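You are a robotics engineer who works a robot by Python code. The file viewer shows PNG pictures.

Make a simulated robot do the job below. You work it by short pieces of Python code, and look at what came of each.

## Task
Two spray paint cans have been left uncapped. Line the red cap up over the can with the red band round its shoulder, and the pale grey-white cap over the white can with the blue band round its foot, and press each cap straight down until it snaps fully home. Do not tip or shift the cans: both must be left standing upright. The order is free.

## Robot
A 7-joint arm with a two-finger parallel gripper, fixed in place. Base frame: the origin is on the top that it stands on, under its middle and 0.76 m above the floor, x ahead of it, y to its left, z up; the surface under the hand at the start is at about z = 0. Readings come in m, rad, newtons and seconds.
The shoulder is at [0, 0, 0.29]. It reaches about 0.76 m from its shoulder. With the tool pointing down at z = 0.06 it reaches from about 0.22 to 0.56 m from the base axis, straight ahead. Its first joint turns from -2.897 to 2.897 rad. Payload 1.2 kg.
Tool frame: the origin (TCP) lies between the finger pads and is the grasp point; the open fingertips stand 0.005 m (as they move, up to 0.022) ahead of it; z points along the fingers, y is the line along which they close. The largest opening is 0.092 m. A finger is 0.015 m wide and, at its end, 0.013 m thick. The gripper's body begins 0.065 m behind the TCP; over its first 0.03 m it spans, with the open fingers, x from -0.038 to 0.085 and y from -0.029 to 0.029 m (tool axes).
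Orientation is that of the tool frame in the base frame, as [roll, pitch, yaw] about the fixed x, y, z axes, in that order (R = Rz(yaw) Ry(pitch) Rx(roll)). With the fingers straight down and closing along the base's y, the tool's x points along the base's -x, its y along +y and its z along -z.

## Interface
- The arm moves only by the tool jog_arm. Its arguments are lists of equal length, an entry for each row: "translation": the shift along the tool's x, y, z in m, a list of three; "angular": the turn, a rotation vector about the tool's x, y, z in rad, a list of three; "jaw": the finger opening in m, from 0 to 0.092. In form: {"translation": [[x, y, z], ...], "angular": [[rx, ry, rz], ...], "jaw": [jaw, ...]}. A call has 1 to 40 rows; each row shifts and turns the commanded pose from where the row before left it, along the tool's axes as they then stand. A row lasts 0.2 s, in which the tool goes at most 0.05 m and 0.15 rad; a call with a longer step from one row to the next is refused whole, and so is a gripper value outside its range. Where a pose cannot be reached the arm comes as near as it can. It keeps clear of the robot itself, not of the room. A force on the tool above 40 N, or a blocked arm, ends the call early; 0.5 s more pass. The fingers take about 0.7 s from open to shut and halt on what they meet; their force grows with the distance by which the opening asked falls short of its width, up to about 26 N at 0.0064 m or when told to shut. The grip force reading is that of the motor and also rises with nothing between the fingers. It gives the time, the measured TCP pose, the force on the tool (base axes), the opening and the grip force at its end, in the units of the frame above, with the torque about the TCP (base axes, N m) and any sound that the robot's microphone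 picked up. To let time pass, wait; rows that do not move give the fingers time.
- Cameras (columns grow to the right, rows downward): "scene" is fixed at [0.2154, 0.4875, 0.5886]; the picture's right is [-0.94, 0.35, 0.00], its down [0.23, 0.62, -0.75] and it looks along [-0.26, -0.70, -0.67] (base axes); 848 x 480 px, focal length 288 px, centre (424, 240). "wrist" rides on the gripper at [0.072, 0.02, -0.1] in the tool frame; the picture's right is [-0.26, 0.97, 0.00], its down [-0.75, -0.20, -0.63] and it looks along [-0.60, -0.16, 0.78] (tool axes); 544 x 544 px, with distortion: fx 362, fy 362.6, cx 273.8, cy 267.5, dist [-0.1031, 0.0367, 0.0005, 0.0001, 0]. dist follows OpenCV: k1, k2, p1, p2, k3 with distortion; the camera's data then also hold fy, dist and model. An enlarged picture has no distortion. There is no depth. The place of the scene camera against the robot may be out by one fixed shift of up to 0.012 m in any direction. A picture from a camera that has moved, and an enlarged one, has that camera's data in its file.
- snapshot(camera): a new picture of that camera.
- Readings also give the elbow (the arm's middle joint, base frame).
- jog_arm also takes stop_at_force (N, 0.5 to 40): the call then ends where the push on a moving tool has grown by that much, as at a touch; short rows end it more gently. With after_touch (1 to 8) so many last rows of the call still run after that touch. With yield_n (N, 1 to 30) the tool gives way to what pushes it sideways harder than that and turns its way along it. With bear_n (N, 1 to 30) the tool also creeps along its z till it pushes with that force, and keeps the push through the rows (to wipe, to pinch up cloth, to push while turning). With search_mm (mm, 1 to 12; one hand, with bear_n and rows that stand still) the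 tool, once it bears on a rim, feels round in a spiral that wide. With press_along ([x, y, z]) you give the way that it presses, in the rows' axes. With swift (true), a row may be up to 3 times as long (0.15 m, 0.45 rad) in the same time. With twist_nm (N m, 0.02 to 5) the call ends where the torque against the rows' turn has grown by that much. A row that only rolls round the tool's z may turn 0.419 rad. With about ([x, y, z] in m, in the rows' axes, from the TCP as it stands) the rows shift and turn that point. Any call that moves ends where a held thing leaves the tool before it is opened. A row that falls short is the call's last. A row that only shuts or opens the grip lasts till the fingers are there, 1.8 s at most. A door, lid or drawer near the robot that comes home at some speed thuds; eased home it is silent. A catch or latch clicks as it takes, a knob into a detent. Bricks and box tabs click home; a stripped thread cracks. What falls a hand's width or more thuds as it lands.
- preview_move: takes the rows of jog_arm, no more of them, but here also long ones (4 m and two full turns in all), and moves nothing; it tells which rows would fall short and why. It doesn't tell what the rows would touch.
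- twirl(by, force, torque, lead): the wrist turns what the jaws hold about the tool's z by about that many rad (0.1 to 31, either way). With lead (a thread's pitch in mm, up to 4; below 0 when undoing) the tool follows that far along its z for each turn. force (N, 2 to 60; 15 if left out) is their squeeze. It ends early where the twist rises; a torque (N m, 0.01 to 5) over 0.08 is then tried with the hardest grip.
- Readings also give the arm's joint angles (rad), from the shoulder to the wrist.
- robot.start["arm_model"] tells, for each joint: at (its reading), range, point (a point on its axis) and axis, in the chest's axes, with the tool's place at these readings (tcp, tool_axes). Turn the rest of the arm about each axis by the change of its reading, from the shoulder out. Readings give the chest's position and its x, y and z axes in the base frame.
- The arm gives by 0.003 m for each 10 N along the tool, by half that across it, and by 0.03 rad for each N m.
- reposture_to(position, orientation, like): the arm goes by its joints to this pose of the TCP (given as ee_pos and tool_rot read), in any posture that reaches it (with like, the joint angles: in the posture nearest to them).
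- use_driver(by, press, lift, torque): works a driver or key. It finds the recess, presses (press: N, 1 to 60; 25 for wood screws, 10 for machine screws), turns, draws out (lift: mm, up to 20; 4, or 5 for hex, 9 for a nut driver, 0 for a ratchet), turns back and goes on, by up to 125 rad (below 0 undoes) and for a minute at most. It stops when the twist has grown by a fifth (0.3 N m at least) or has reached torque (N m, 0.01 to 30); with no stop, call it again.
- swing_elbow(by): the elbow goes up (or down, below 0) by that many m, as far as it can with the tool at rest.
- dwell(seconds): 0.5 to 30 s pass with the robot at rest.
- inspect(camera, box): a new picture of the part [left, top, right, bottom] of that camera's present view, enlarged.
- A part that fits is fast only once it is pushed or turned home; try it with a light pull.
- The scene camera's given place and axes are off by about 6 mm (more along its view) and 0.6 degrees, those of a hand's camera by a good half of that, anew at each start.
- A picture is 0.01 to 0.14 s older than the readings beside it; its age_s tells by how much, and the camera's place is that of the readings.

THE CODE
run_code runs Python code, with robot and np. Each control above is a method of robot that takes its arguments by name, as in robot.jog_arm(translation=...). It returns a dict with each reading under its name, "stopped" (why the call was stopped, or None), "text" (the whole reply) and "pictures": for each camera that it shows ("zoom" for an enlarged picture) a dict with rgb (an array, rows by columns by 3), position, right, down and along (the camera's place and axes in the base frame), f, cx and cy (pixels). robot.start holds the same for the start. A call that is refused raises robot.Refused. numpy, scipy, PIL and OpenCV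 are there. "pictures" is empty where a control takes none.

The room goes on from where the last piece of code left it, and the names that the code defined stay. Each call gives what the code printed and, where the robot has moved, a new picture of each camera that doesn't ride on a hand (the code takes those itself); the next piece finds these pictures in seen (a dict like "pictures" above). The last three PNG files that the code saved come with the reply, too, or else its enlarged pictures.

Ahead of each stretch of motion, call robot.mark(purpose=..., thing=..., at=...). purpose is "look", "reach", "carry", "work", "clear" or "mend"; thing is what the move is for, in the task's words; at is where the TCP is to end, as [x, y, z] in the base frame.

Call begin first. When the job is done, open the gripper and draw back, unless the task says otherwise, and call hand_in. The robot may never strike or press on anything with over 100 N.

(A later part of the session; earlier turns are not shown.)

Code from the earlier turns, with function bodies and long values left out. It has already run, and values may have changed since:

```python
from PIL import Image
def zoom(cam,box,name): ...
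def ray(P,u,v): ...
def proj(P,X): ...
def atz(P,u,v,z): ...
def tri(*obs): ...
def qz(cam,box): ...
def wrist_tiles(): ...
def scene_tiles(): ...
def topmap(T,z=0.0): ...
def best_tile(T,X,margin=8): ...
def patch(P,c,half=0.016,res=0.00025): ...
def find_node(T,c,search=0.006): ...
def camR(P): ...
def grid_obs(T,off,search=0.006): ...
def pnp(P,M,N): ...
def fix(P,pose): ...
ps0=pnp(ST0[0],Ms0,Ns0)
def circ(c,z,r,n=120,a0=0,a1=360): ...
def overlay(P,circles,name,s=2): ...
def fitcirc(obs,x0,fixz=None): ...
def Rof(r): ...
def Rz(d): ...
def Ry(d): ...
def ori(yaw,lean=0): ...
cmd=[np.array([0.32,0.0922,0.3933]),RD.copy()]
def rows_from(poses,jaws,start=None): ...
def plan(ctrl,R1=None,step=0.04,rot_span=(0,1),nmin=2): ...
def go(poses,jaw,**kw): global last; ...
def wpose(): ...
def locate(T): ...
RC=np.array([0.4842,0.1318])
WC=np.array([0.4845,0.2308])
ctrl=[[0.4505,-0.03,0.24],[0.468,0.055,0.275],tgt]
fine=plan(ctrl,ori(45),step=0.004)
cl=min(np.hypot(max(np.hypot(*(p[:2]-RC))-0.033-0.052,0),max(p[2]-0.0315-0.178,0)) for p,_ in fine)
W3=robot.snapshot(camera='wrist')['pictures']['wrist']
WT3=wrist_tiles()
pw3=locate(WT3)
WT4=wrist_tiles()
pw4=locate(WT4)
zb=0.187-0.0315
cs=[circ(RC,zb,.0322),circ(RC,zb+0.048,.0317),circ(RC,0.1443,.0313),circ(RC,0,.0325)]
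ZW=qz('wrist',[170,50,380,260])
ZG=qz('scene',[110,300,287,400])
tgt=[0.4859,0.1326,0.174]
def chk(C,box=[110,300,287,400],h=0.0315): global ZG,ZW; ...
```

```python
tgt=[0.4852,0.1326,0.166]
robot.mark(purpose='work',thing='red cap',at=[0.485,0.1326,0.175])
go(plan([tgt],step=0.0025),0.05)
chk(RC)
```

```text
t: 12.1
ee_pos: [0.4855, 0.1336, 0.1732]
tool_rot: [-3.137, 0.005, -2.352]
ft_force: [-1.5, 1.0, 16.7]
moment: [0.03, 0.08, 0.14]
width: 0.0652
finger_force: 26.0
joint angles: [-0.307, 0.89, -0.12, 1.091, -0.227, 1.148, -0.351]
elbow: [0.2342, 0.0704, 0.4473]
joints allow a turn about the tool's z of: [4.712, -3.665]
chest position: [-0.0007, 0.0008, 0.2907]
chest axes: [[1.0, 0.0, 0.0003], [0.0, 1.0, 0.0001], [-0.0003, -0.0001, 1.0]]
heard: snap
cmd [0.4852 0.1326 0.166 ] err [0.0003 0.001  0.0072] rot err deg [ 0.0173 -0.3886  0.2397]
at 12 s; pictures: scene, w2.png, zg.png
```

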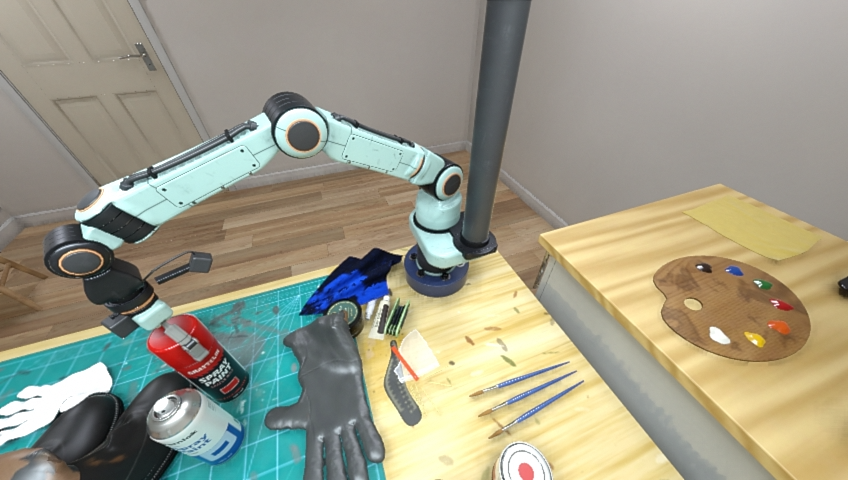

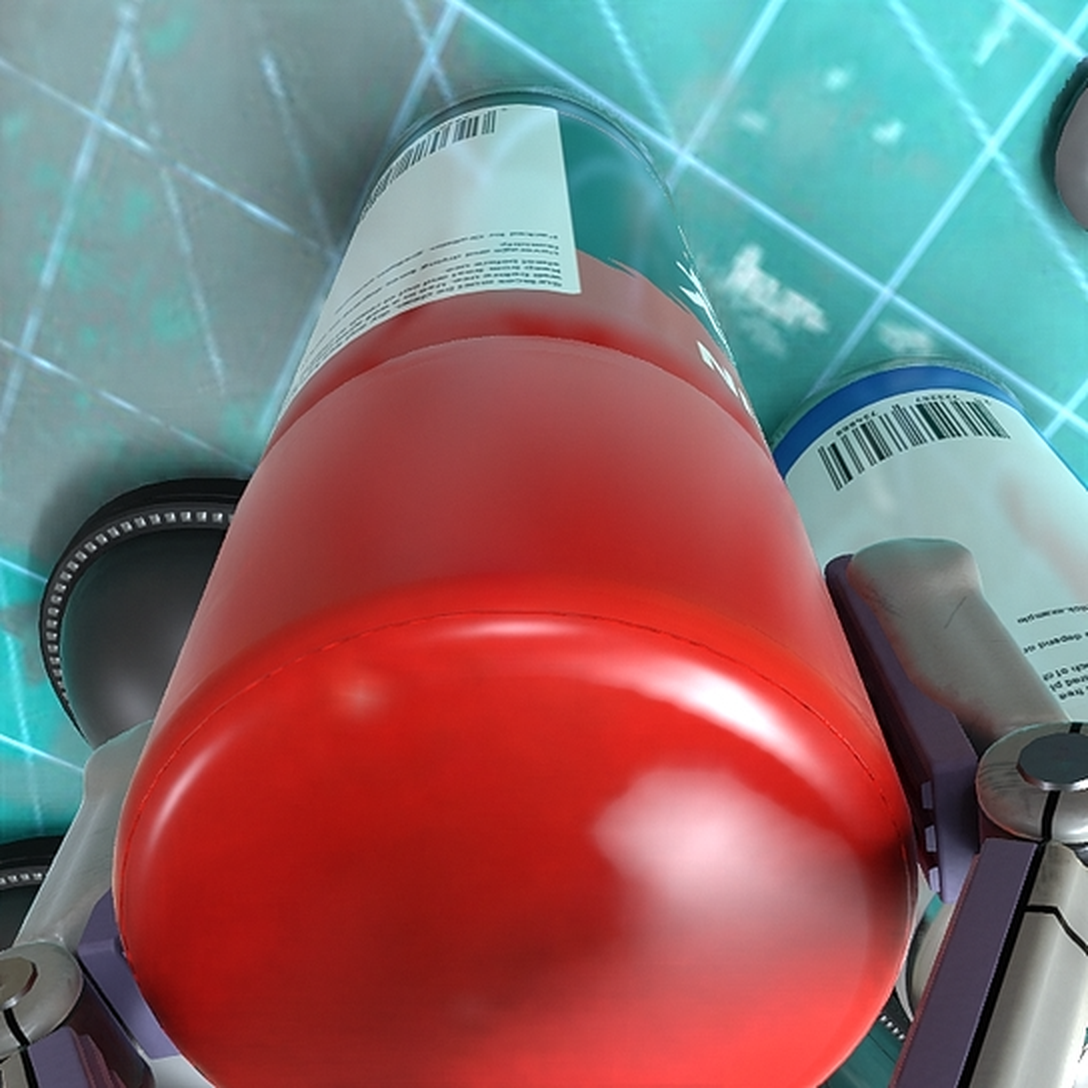

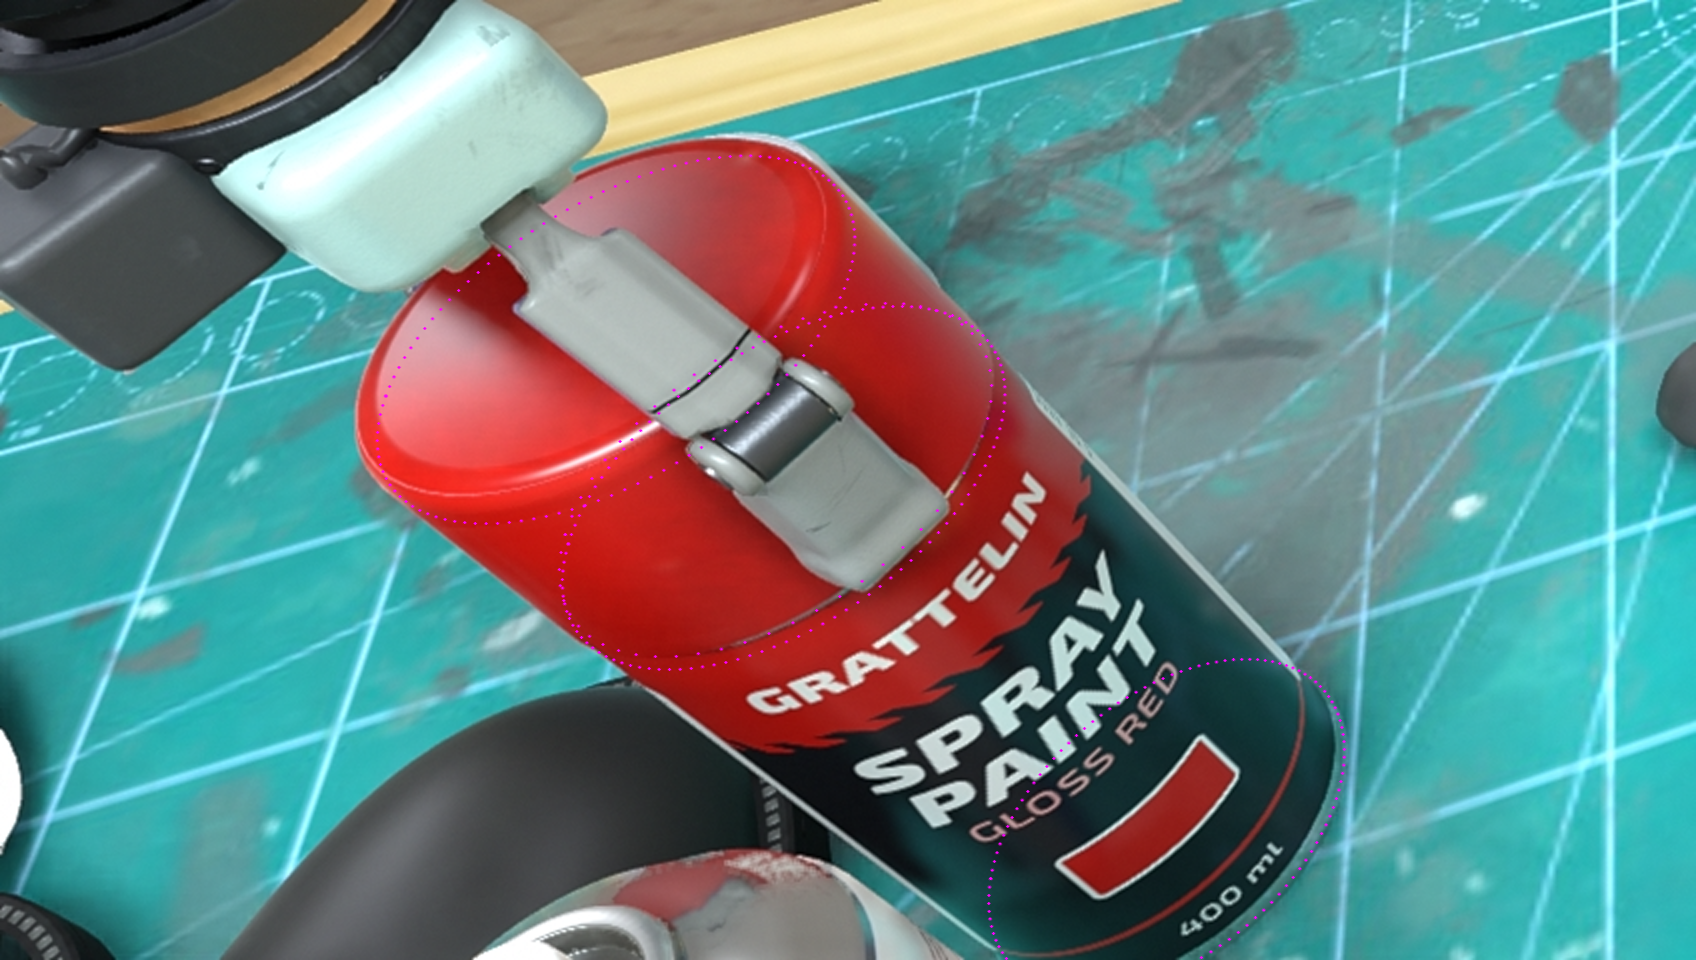

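```python
ZG=qz('scene',[160,335,240,380]);Image.fromarray(ZG['rgb']).resize((1696,960),Image.LANCZOS).save('zg.png')
overlay(fix(ZG,ps0),[circ(RC,z,.0322,40) for z in(0.148,0.146,0.144,0.142)],'zg2.png',2)
ZG2=qz('scene',[135,385,225,445]);overlay(fix(ZG2,ps0),[circ(WC,z,.0315,40,0,200) for z in(0.148,0.146,0.144,0.142)],'zg3.png',2)
```

```text
at 12 s; pictures: zg.png, zg2.png, zg3.png
```

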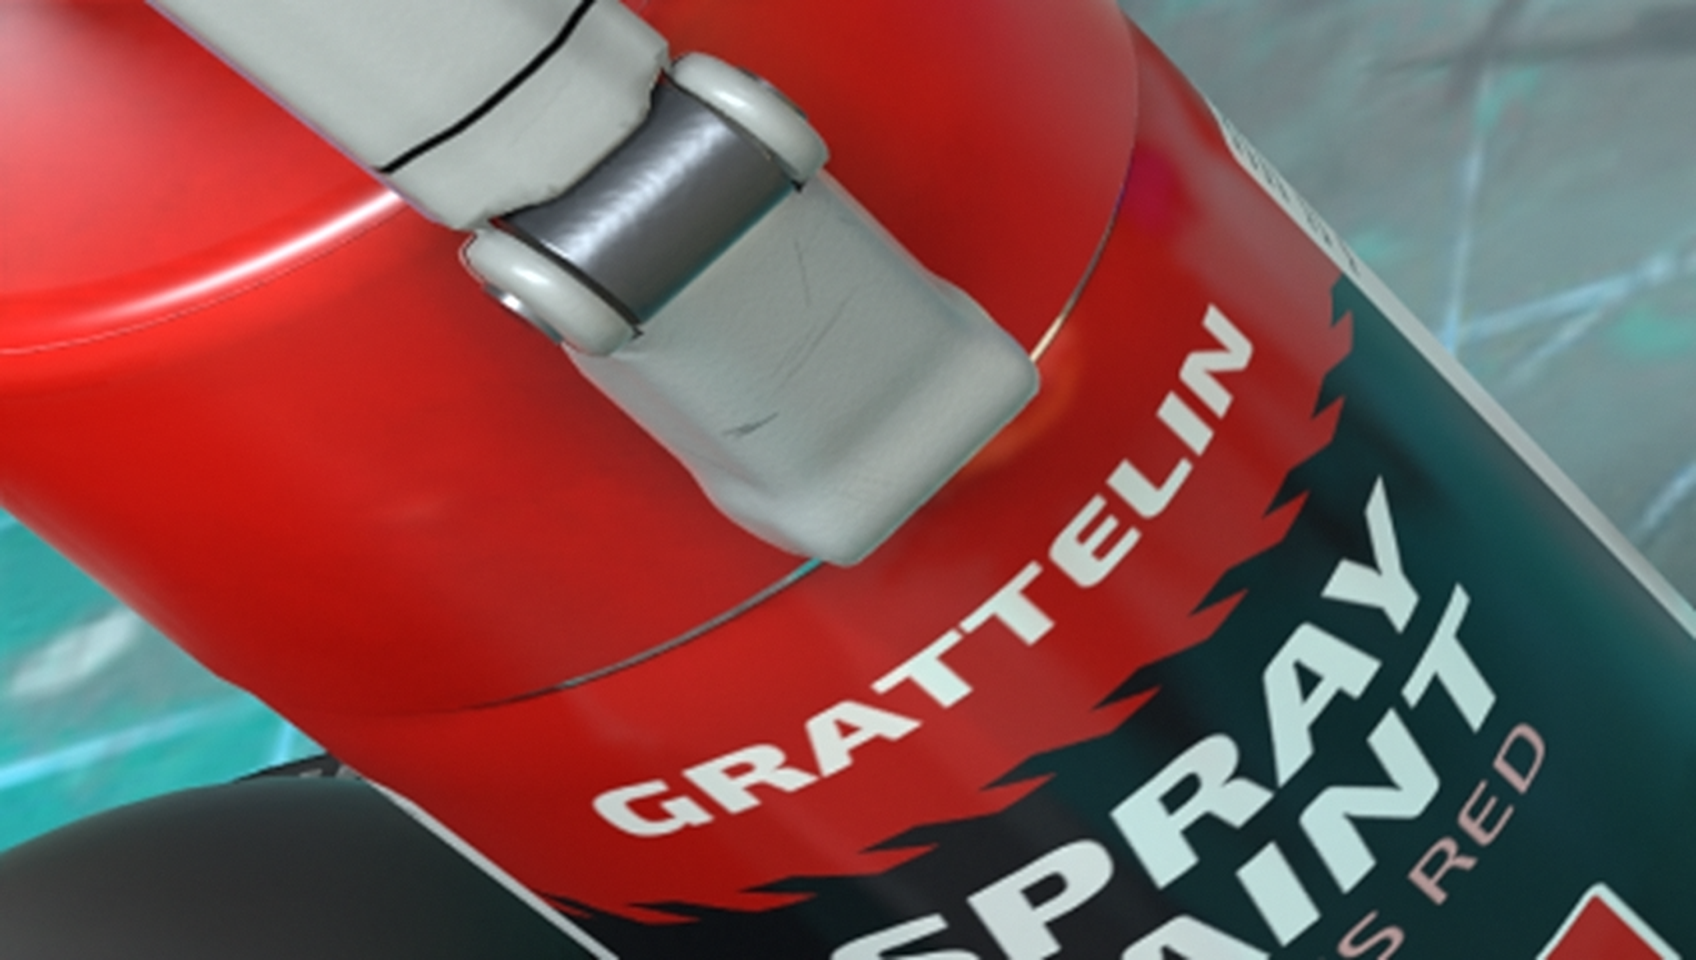

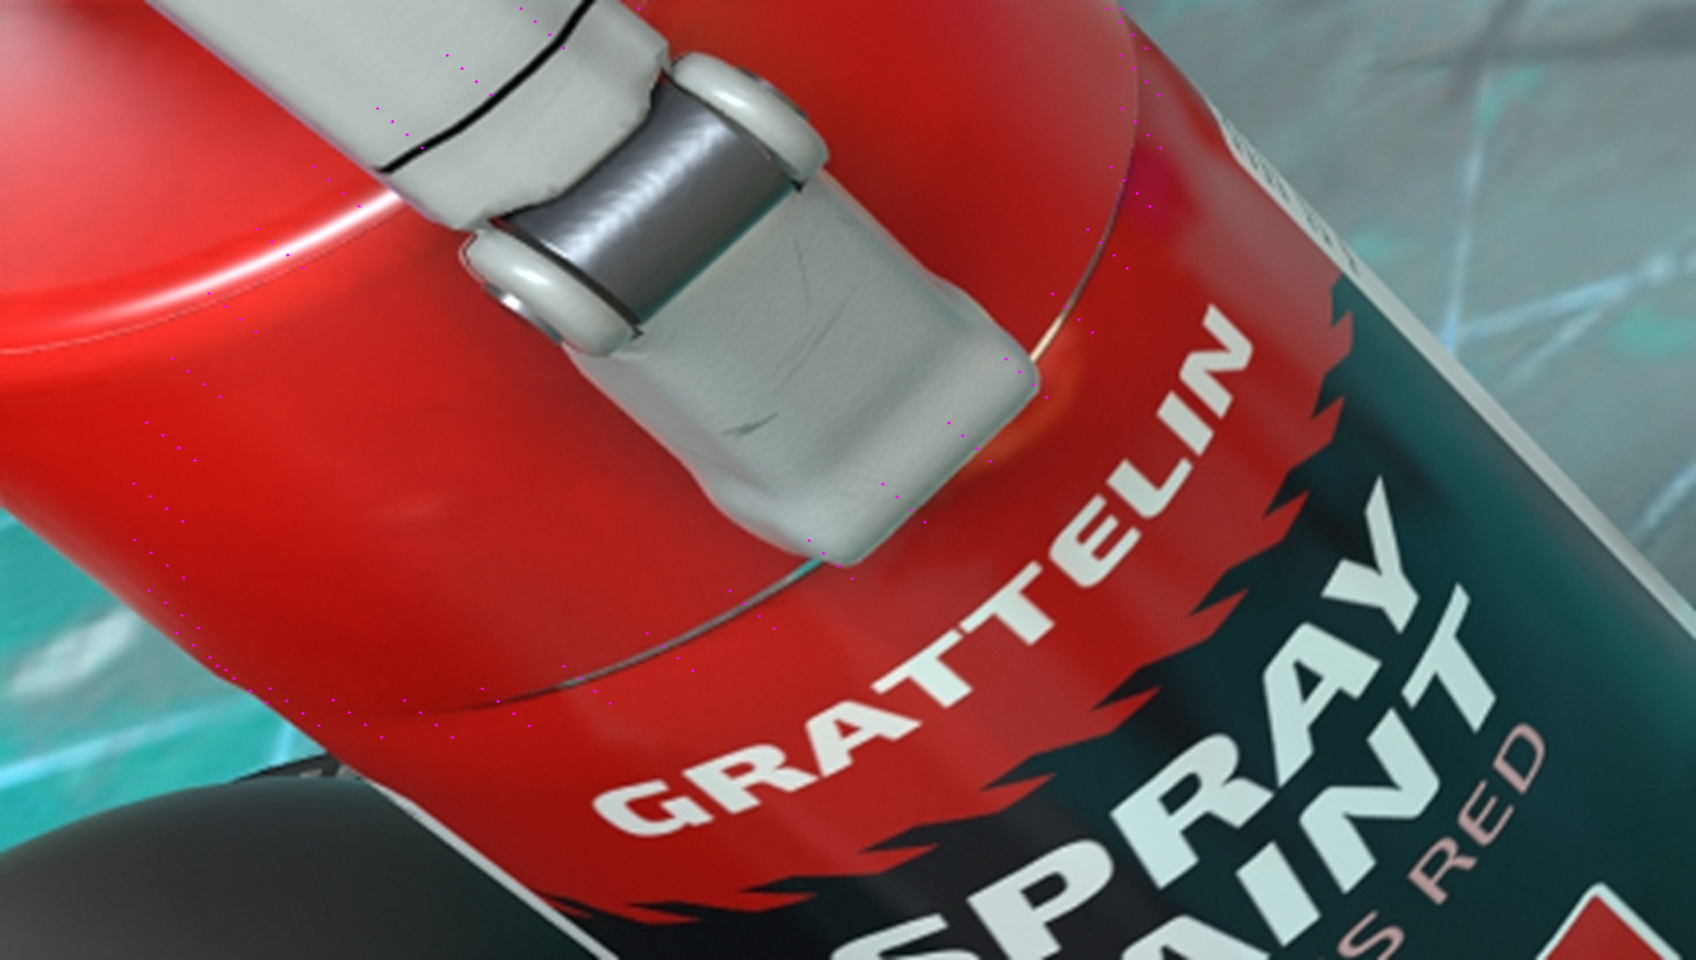

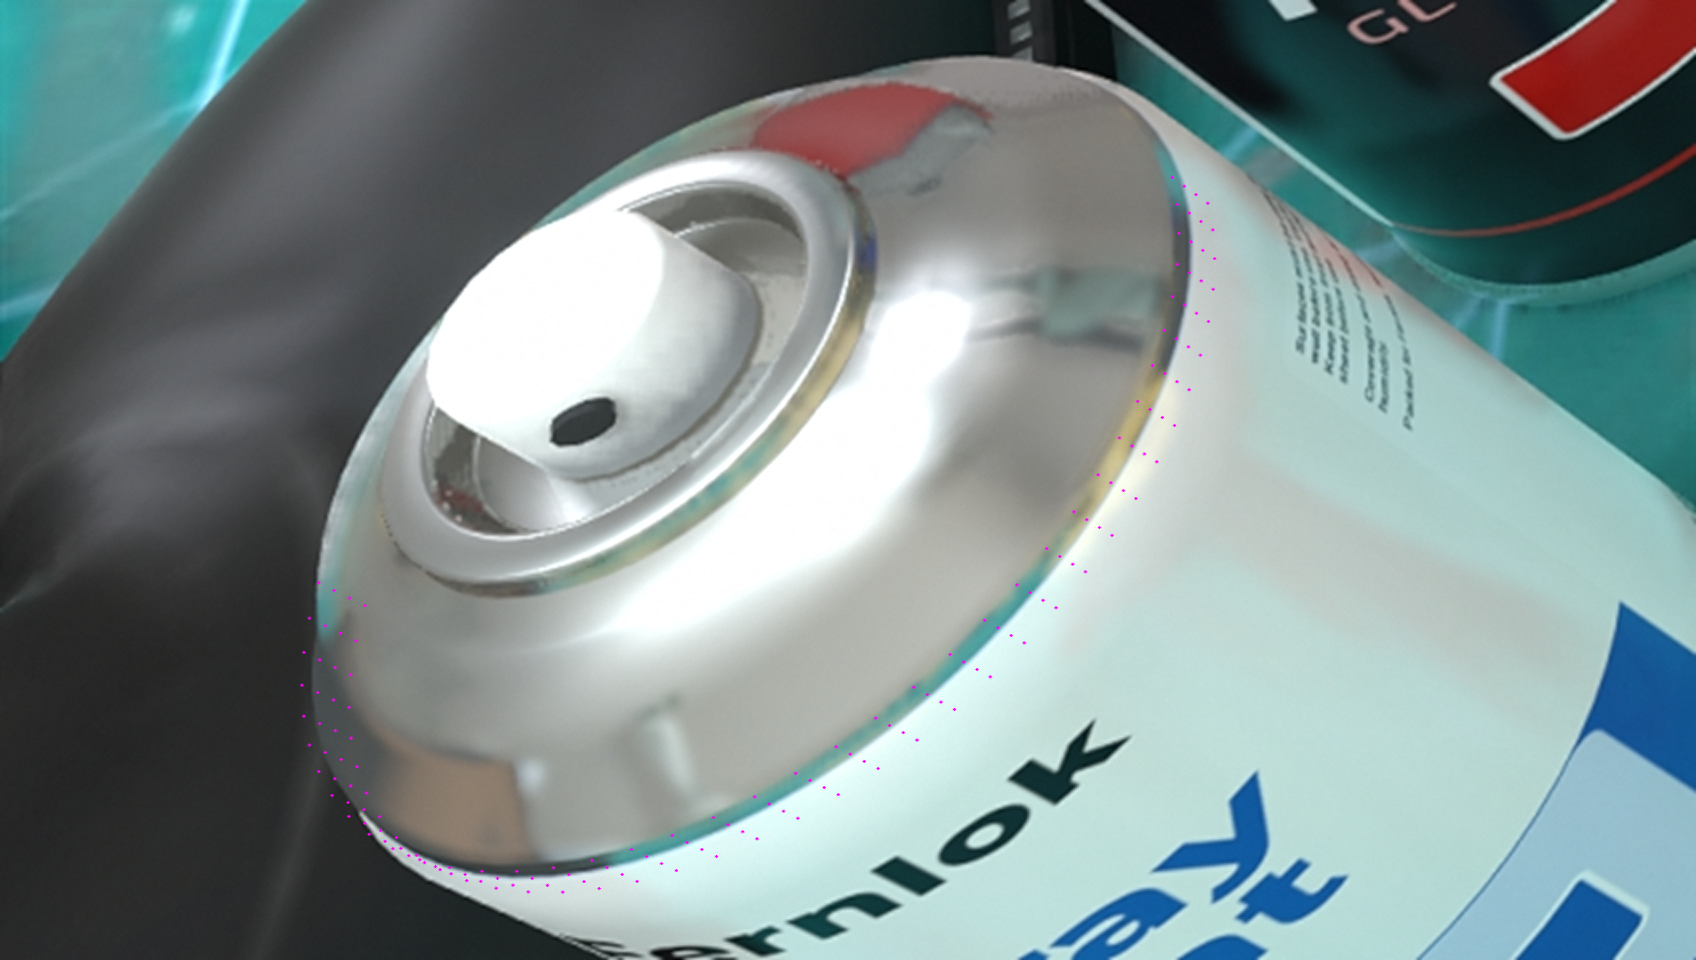

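```python
SEAM1=ZG
tgt=[0.4850,0.1328,0.1743]
robot.mark(purpose='work',thing='red cap',at=tgt)
ps=plan([tgt],step=0.005)
go(ps+[ps[-1]]*3,0.05)
ZG=qz('scene',[160,335,240,380]);Image.fromarray(ZG['rgb']).resize((1696,960),Image.LANCZOS).save('zg.png')
```

```text
t: 13.3
ee_pos: [0.4852, 0.1338, 0.1743]
tool_rot: [-3.138, 0.002, -2.359]
ft_force: [-0.7, 0.2, -0.4]
mean force: [0.38, 0.62, 0.92]
moment: [0.07, -0.08, 0.02]
width: 0.0652
finger_force: 25.9
joint angles: [-0.305, 0.89, -0.12, 1.089, -0.225, 1.152, -0.346]
elbow: [0.2342, 0.0704, 0.4473]
joints allow a turn about the tool's z of: [4.712, -3.665]
chest position: [-0.0006, 0.0008, 0.2907]
chest axes: [[1.0, 0.0, 0.0], [0.0, 1.0, 0.0], [0.0, 0.0, 1.0]]
cmd [0.485  0.1328 0.1743] err [0.0002 0.001  0.    ] rot err deg [-0.0648 -0.2265 -0.1609]
at 13 s; pictures: scene, zg.png
```

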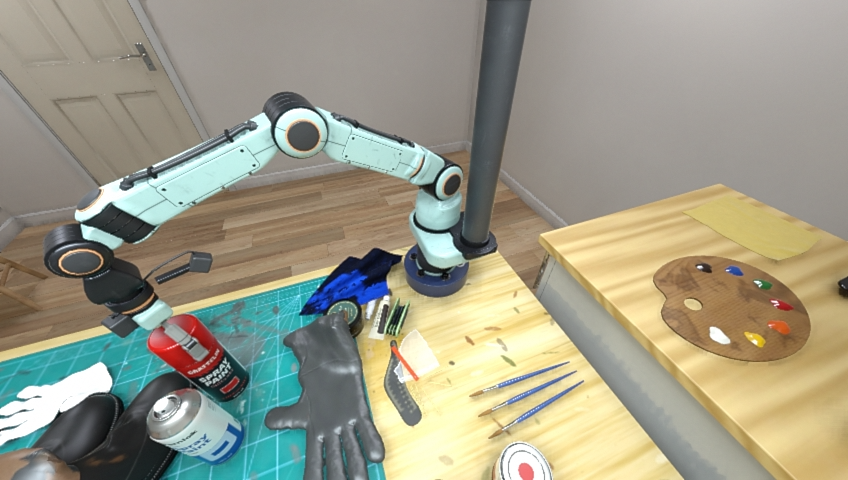

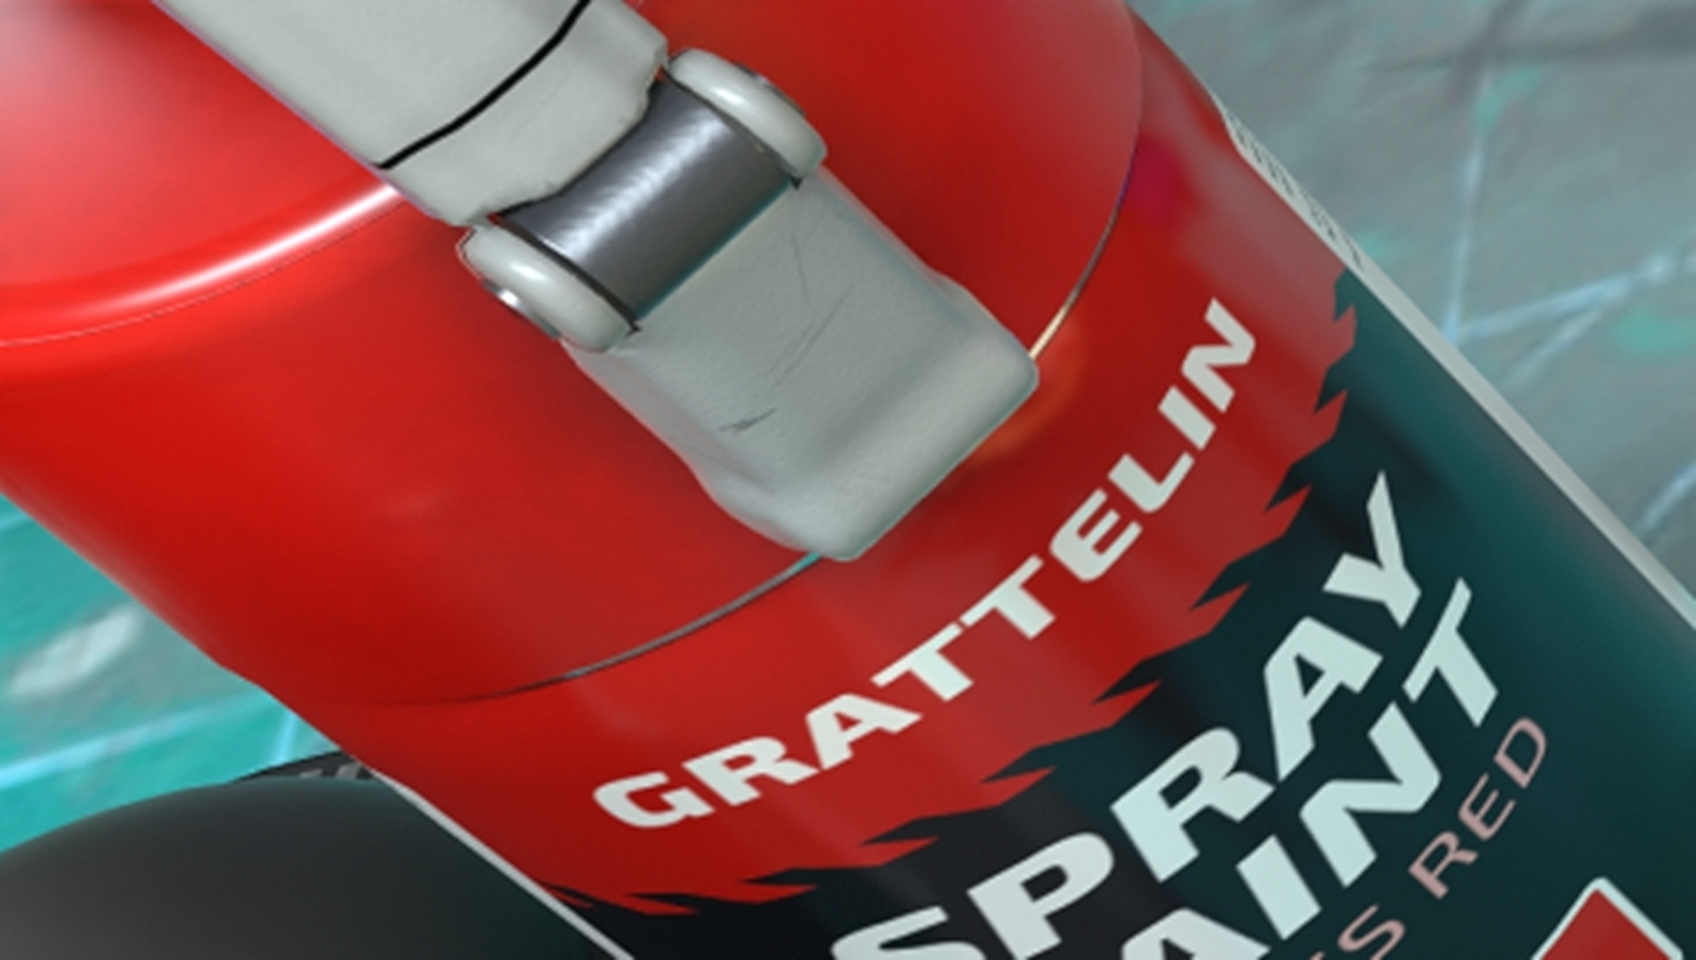

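```python
tgt=[0.4850,0.1328,0.1756]
robot.mark(purpose='work',thing='red cap',at=tgt)
go([(np.array(tgt),cmd[1])]*4,0.05)
ZG=qz('scene',[160,335,240,380]);Image.fromarray(ZG['rgb']).resize((1696,960),Image.LANCZOS).save('zg.png')
```

```text
t: 14.2
ee_pos: [0.4853, 0.1339, 0.1744]
tool_rot: [-3.138, 0.001, -2.359]
ft_force: [0.6, 0.3, -3.1]
mean force: [-0.06, 0.22, -1.87]
moment: [0.01, -0.04, 0.01]
width: 0.0652
finger_force: 26.0
joint angles: [-0.305, 0.892, -0.119, 1.087, -0.223, 1.155, -0.346]
elbow: [0.2342, 0.0704, 0.4473]
joints allow a turn about the tool's z of: [4.712, -3.665]
chest position: [-0.0006, 0.0008, 0.2907]
chest axes: [[1.0, 0.0, 0.0], [0.0, 1.0, 0.0], [0.0, 0.0, 1.0]]
cmd [0.485  0.1328 0.1756] err [ 0.0003  0.0011 -0.0012] rot err deg [-0.1053 -0.1859 -0.1608]
at 14 s; pictures: scene, zg.png
```

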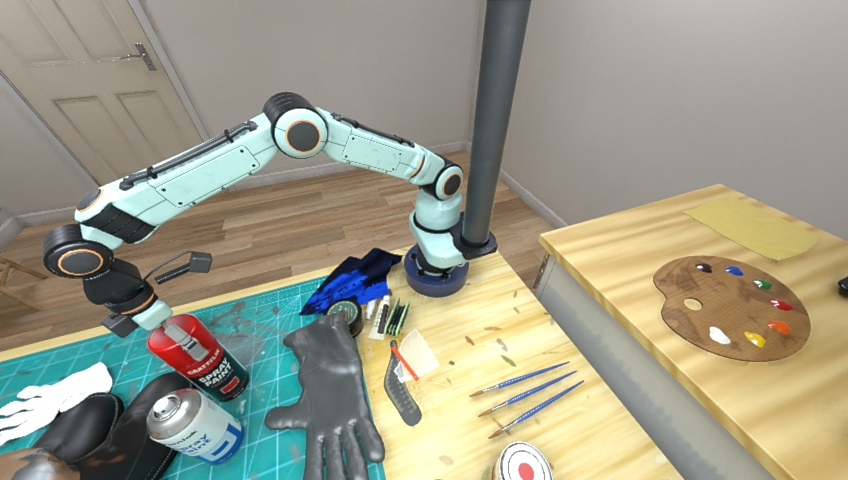

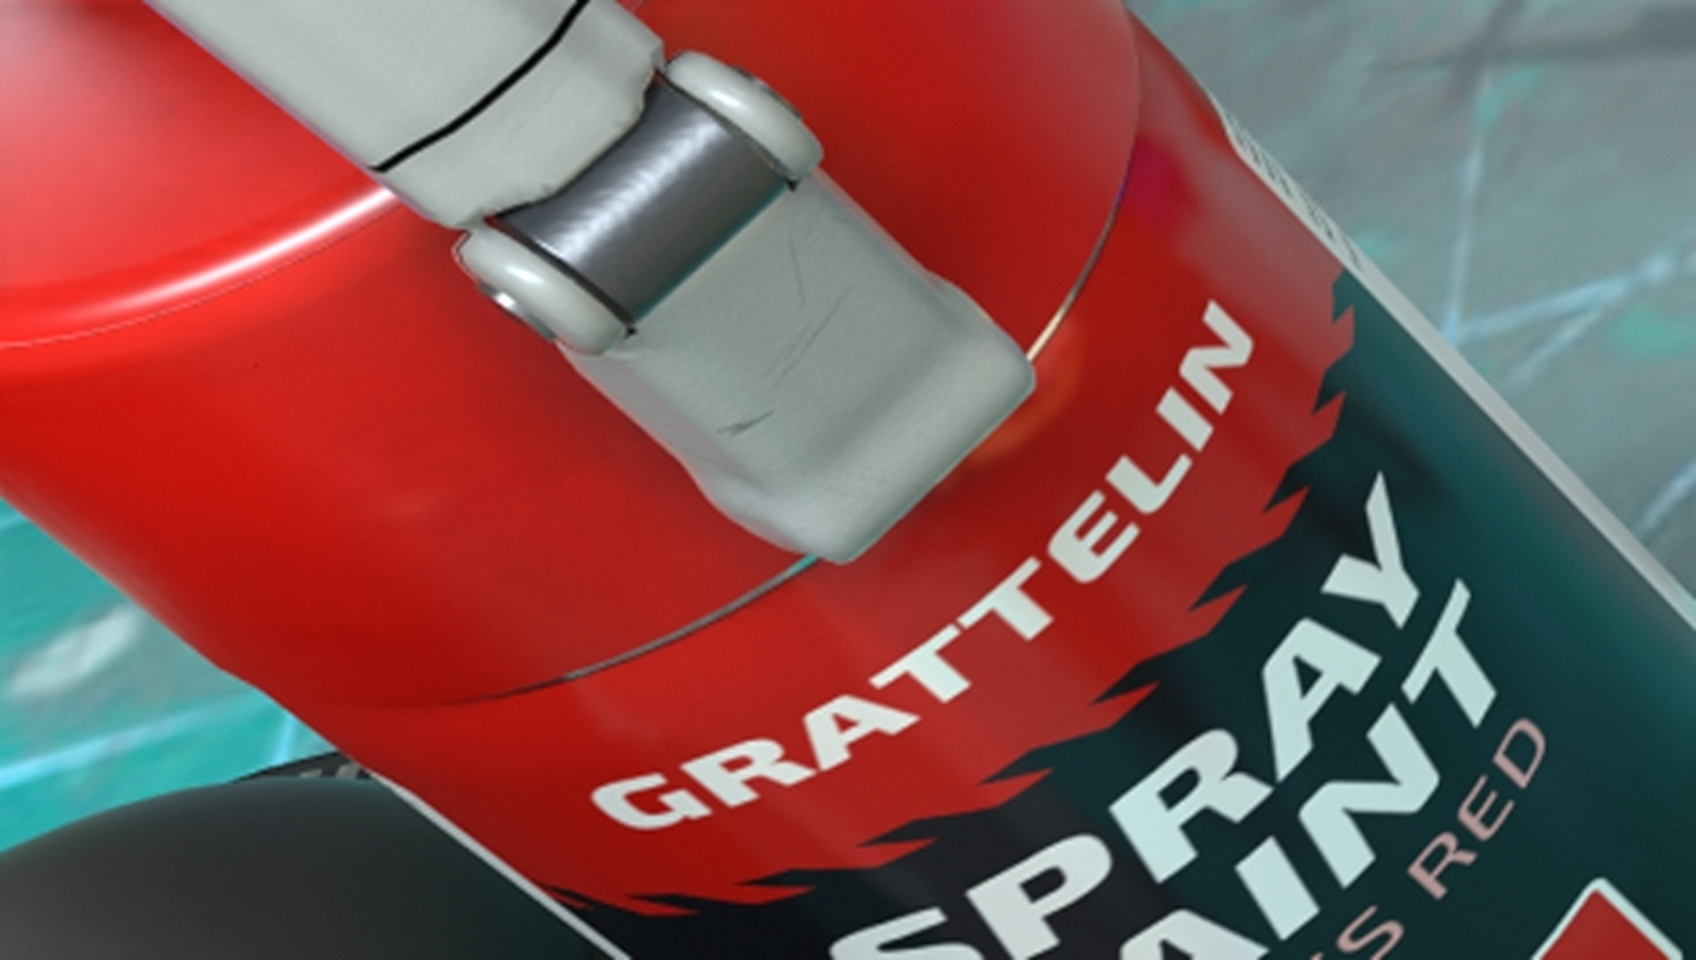

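```python
SEAM2=ZG
robot.mark(purpose='work',thing='red cap',at=[0.485,0.1325,0.219])
p0=(np.array([0.485,0.1328,0.175]),cmd[1])
up=plan([[0.485,0.1325,0.228]],step=0.025)
ps=[p0]*2+up+[up[-1]]
go(ps,[0.08]*(2+len(up))+[0.015])
go(plan([[0.485,0.1325,0.207]],step=0.005),0.015,stop_at_force=35)
ZG=qz('scene',[160,335,240,380]);Image.fromarray(ZG['rgb']).resize((1696,960),Image.LANCZOS).save('zg.png')
ZG2=qz('scene',[110,280,322,400]);Image.fromarray(ZG2['rgb']).save('zg2.png')
```

```text
t: 17.0
ee_pos: [0.4859, 0.1335, 0.2282]
tool_rot: [-3.138, 0.002, -2.359]
ft_force: [-0.9, 0.5, -0.1]
moment: [0.0, 0.0, 0.03]
width: 0.0149
finger_force: 0.1
joint angles: [-0.284, 0.834, -0.082, 0.988, -0.229, 1.311, -0.332]
elbow: [0.2241, 0.0636, 0.463]
joints allow a turn about the tool's z of: [4.887, -3.84]
chest position: [-0.0006, 0.0008, 0.2907]
chest axes: [[1.0, 0.0, 0.0], [0.0, 1.0, 0.0], [0.0, 0.0, 1.0]]
cmd [0.485  0.1325 0.228 ] err [0.0009 0.001  0.0002] rot err deg [-0.0648 -0.2265 -0.1609]
t: 18.6
ee_pos: [0.4848, 0.1348, 0.2228]
tool_rot: [-3.13, 0.011, -2.361]
ft_force: [-2.1, 0.4, 34.0]
moment: [-0.04, 0.06, -0.04]
width: 0.0166
finger_force: 3.2
joint angles: [-0.293, 0.827, -0.096, 1.025, -0.229, 1.269, -0.333]
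elbow: [0.2227, 0.0639, 0.4634]
joints allow a turn about the tool's z of: [4.712, -3.665]
chest position: [-0.0007, 0.0008, 0.2907]
chest axes: [[1.0, 0.0, 0.0006], [0.0, 1.0, 0.0002], [-0.0006, -0.0002, 1.0]]
cmd [0.485  0.1325 0.207 ] err [-0.0002  0.0023  0.0158] rot err deg [-0.0262 -0.9153 -0.279 ]
at 19 s; pictures: scene, zg.png, zg2.png
```

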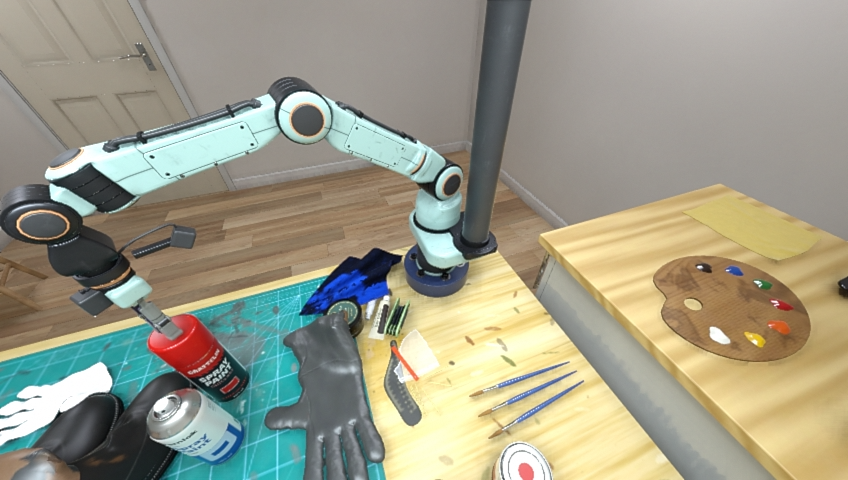

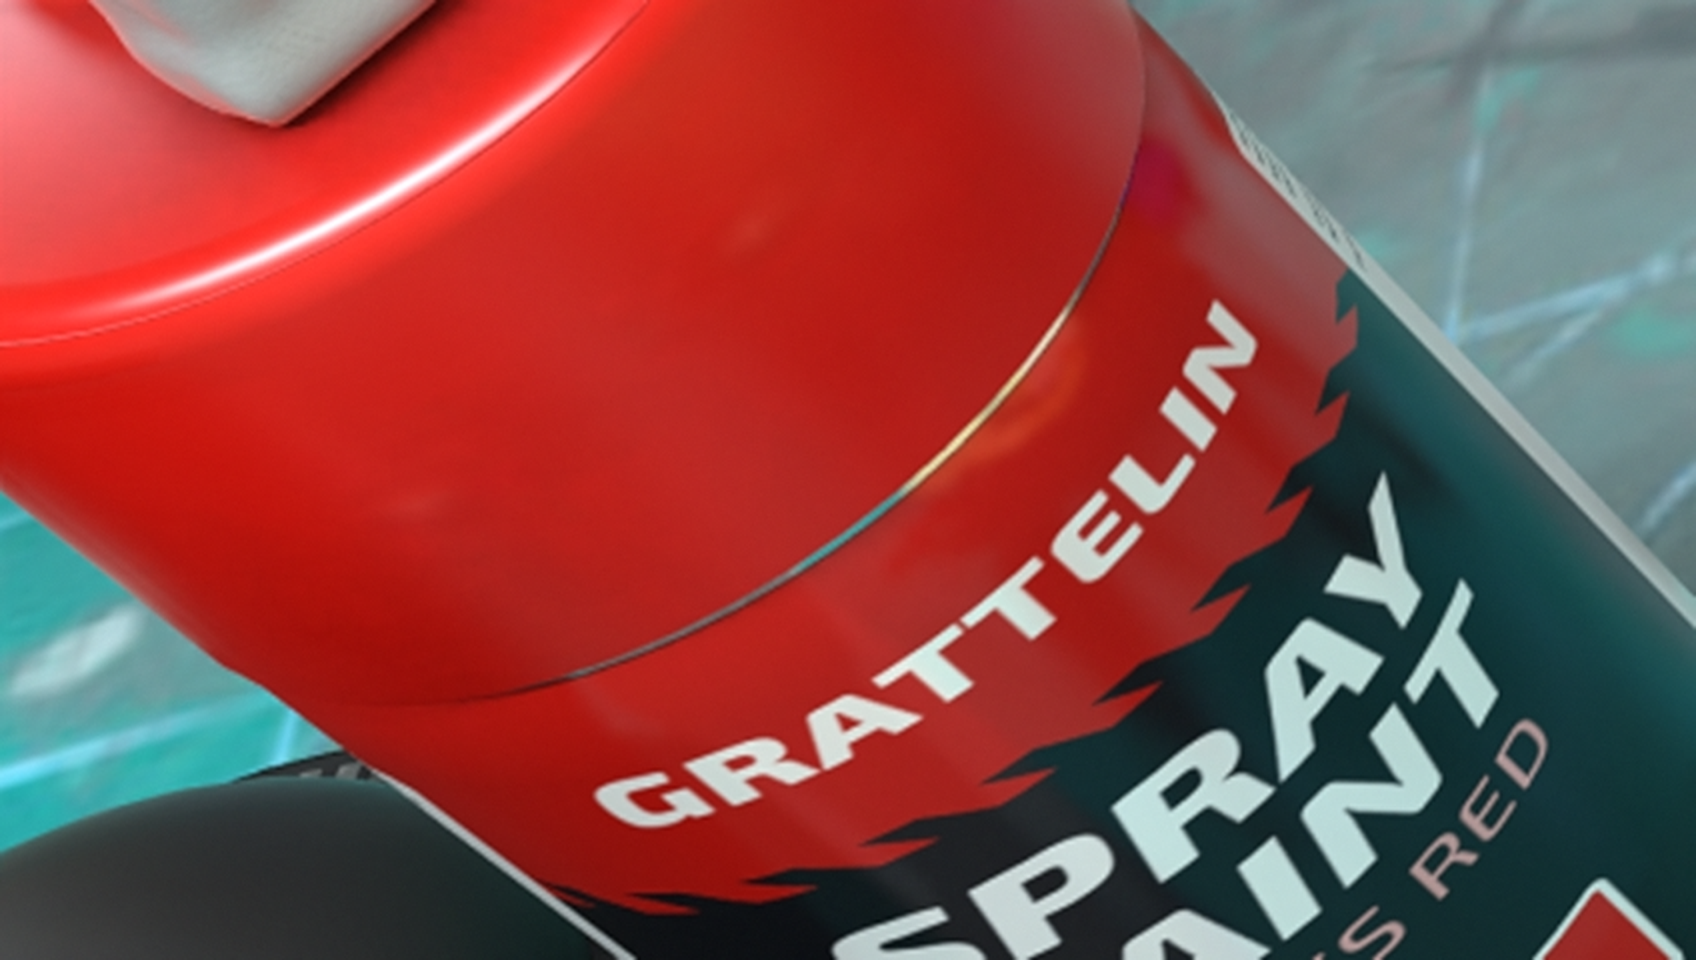

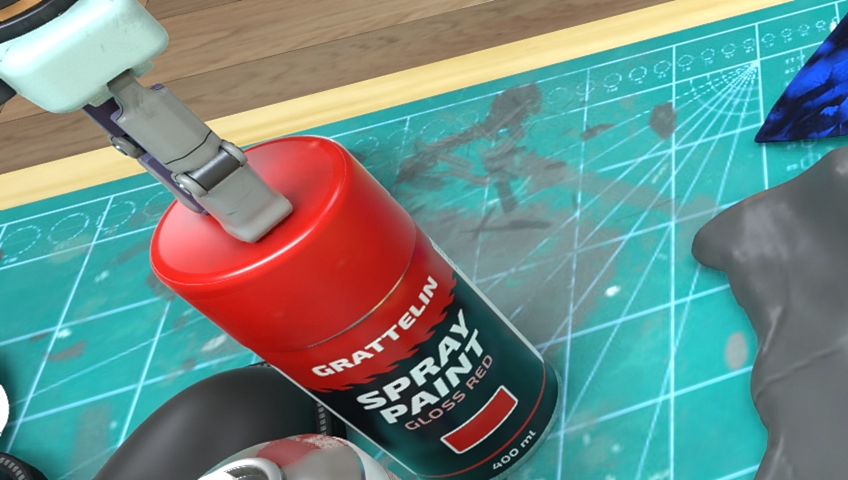

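```python
def clearance(poses,pts,cans,skip=0):
    m=9
    for p,R in poses[skip:]:
        Q=p+pts@R.T
        for C,H in cans:
            m=min(m,np.hypot(np.maximum(np.hypot(Q[:,0]-C[0],Q[:,1]-C[1])-.033,0),np.maximum(Q[:,2]-H,0)).min())
    return m
hand=np.array([[sx*.009,y,z] for sx in(-1,1) for y in np.linspace(-.065,.065,9) for z in((.026 if abs(y)<.035 else .02 if abs(y)<.05 else .006),-.035)]+[[x,y,z] for x in(-.04,0,.05,.095) for y in(-.03,.04) for z in(-.065,-.12)])
tgt=[0.5812,-0.0098,0.085]
ctrl=[[0.485,0.1325,0.30],[0.50,0.11,0.275],[0.575,-0.01,0.29],[0.5812,-0.0098,0.2],tgt]
RW=ori(10,14)
fine=plan(ctrl,RW,step=0.004,rot_span=(0.12,0.85))
k=next(i for i,(p,_) in enumerate(fine) if p[2]>0.24)
print('at lift-off',next(p for p,_ in fine if p[2]>0.223))
c=clearance(fine,hand,[(RC,.197),(WC,.18)],k);print('clear',c);assert c>0.012
ps=plan(ctrl,RW,rot_span=(0.12,0.85))
jw=np.interp(np.arange(len(ps)),[3,len(ps)-4],[0.015,0.092])
pv=robot.preview_move(**rows_from(ps,jw))['text'];print(pv);assert 'every row' in pv
robot.mark(purpose='reach',thing='pale grey-white cap',at=[0.5812,-0.0098,0.0315])
go(ps,jw)
W5=robot.snapshot(camera='wrist')['pictures']['wrist'];WT5=wrist_tiles()
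try: pw5=locate(WT5)
except Exception as e: print(e);pw5=wpose()
CW=np.array([0.5803,-0.010])
cs=[circ(CW,0,.0322),circ(CW,0.048,.0317)]
overlay(fix(W5,pw5),cs,'w2.png')
ZG=qz('scene',[90,260,478,480]);overlay(fix(ZG,ps0),cs+[circ(WC,0.1445,.0313),circ(RC,0,.0325)],'zg.png',2)
```

```text
at lift-off [0.4853 0.132  0.2248]
clear 0.01901563496506245
every row is in reach
t: 20.2
ee_pos: [0.5031, 0.1037, 0.2705]
tool_rot: [-3.132, 0.034, -2.444]
ft_force: [0.9, 0.0, 0.8]
moment: [0.01, 0.02, 0.0]
width: 0.0146
finger_force: 0.0
joint angles: [-0.188, 0.846, -0.021, 0.812, -0.209, 1.447, -0.314]
elbow: [0.2342, 0.0436, 0.4586]
joints allow a turn about the tool's z of: [4.538, -3.491]
chest position: [-0.0006, 0.0008, 0.2907]
chest axes: [[1.0, 0.0, 0.0], [0.0, 1.0, 0.0], [0.0, 0.0, 1.0]]
stopped in row 4: the held thing left the tool; the commanded pose is now the measured one
cmd [ 0.5812 -0.0098  0.085 ] err [-0.0781  0.1135  0.1855] rot err deg [-5.6483 10.8156 29.7809]
operands could not be broadcast together with shapes (0,) (3,)
at 20 s; pictures: scene, w2.png, zg.png
```

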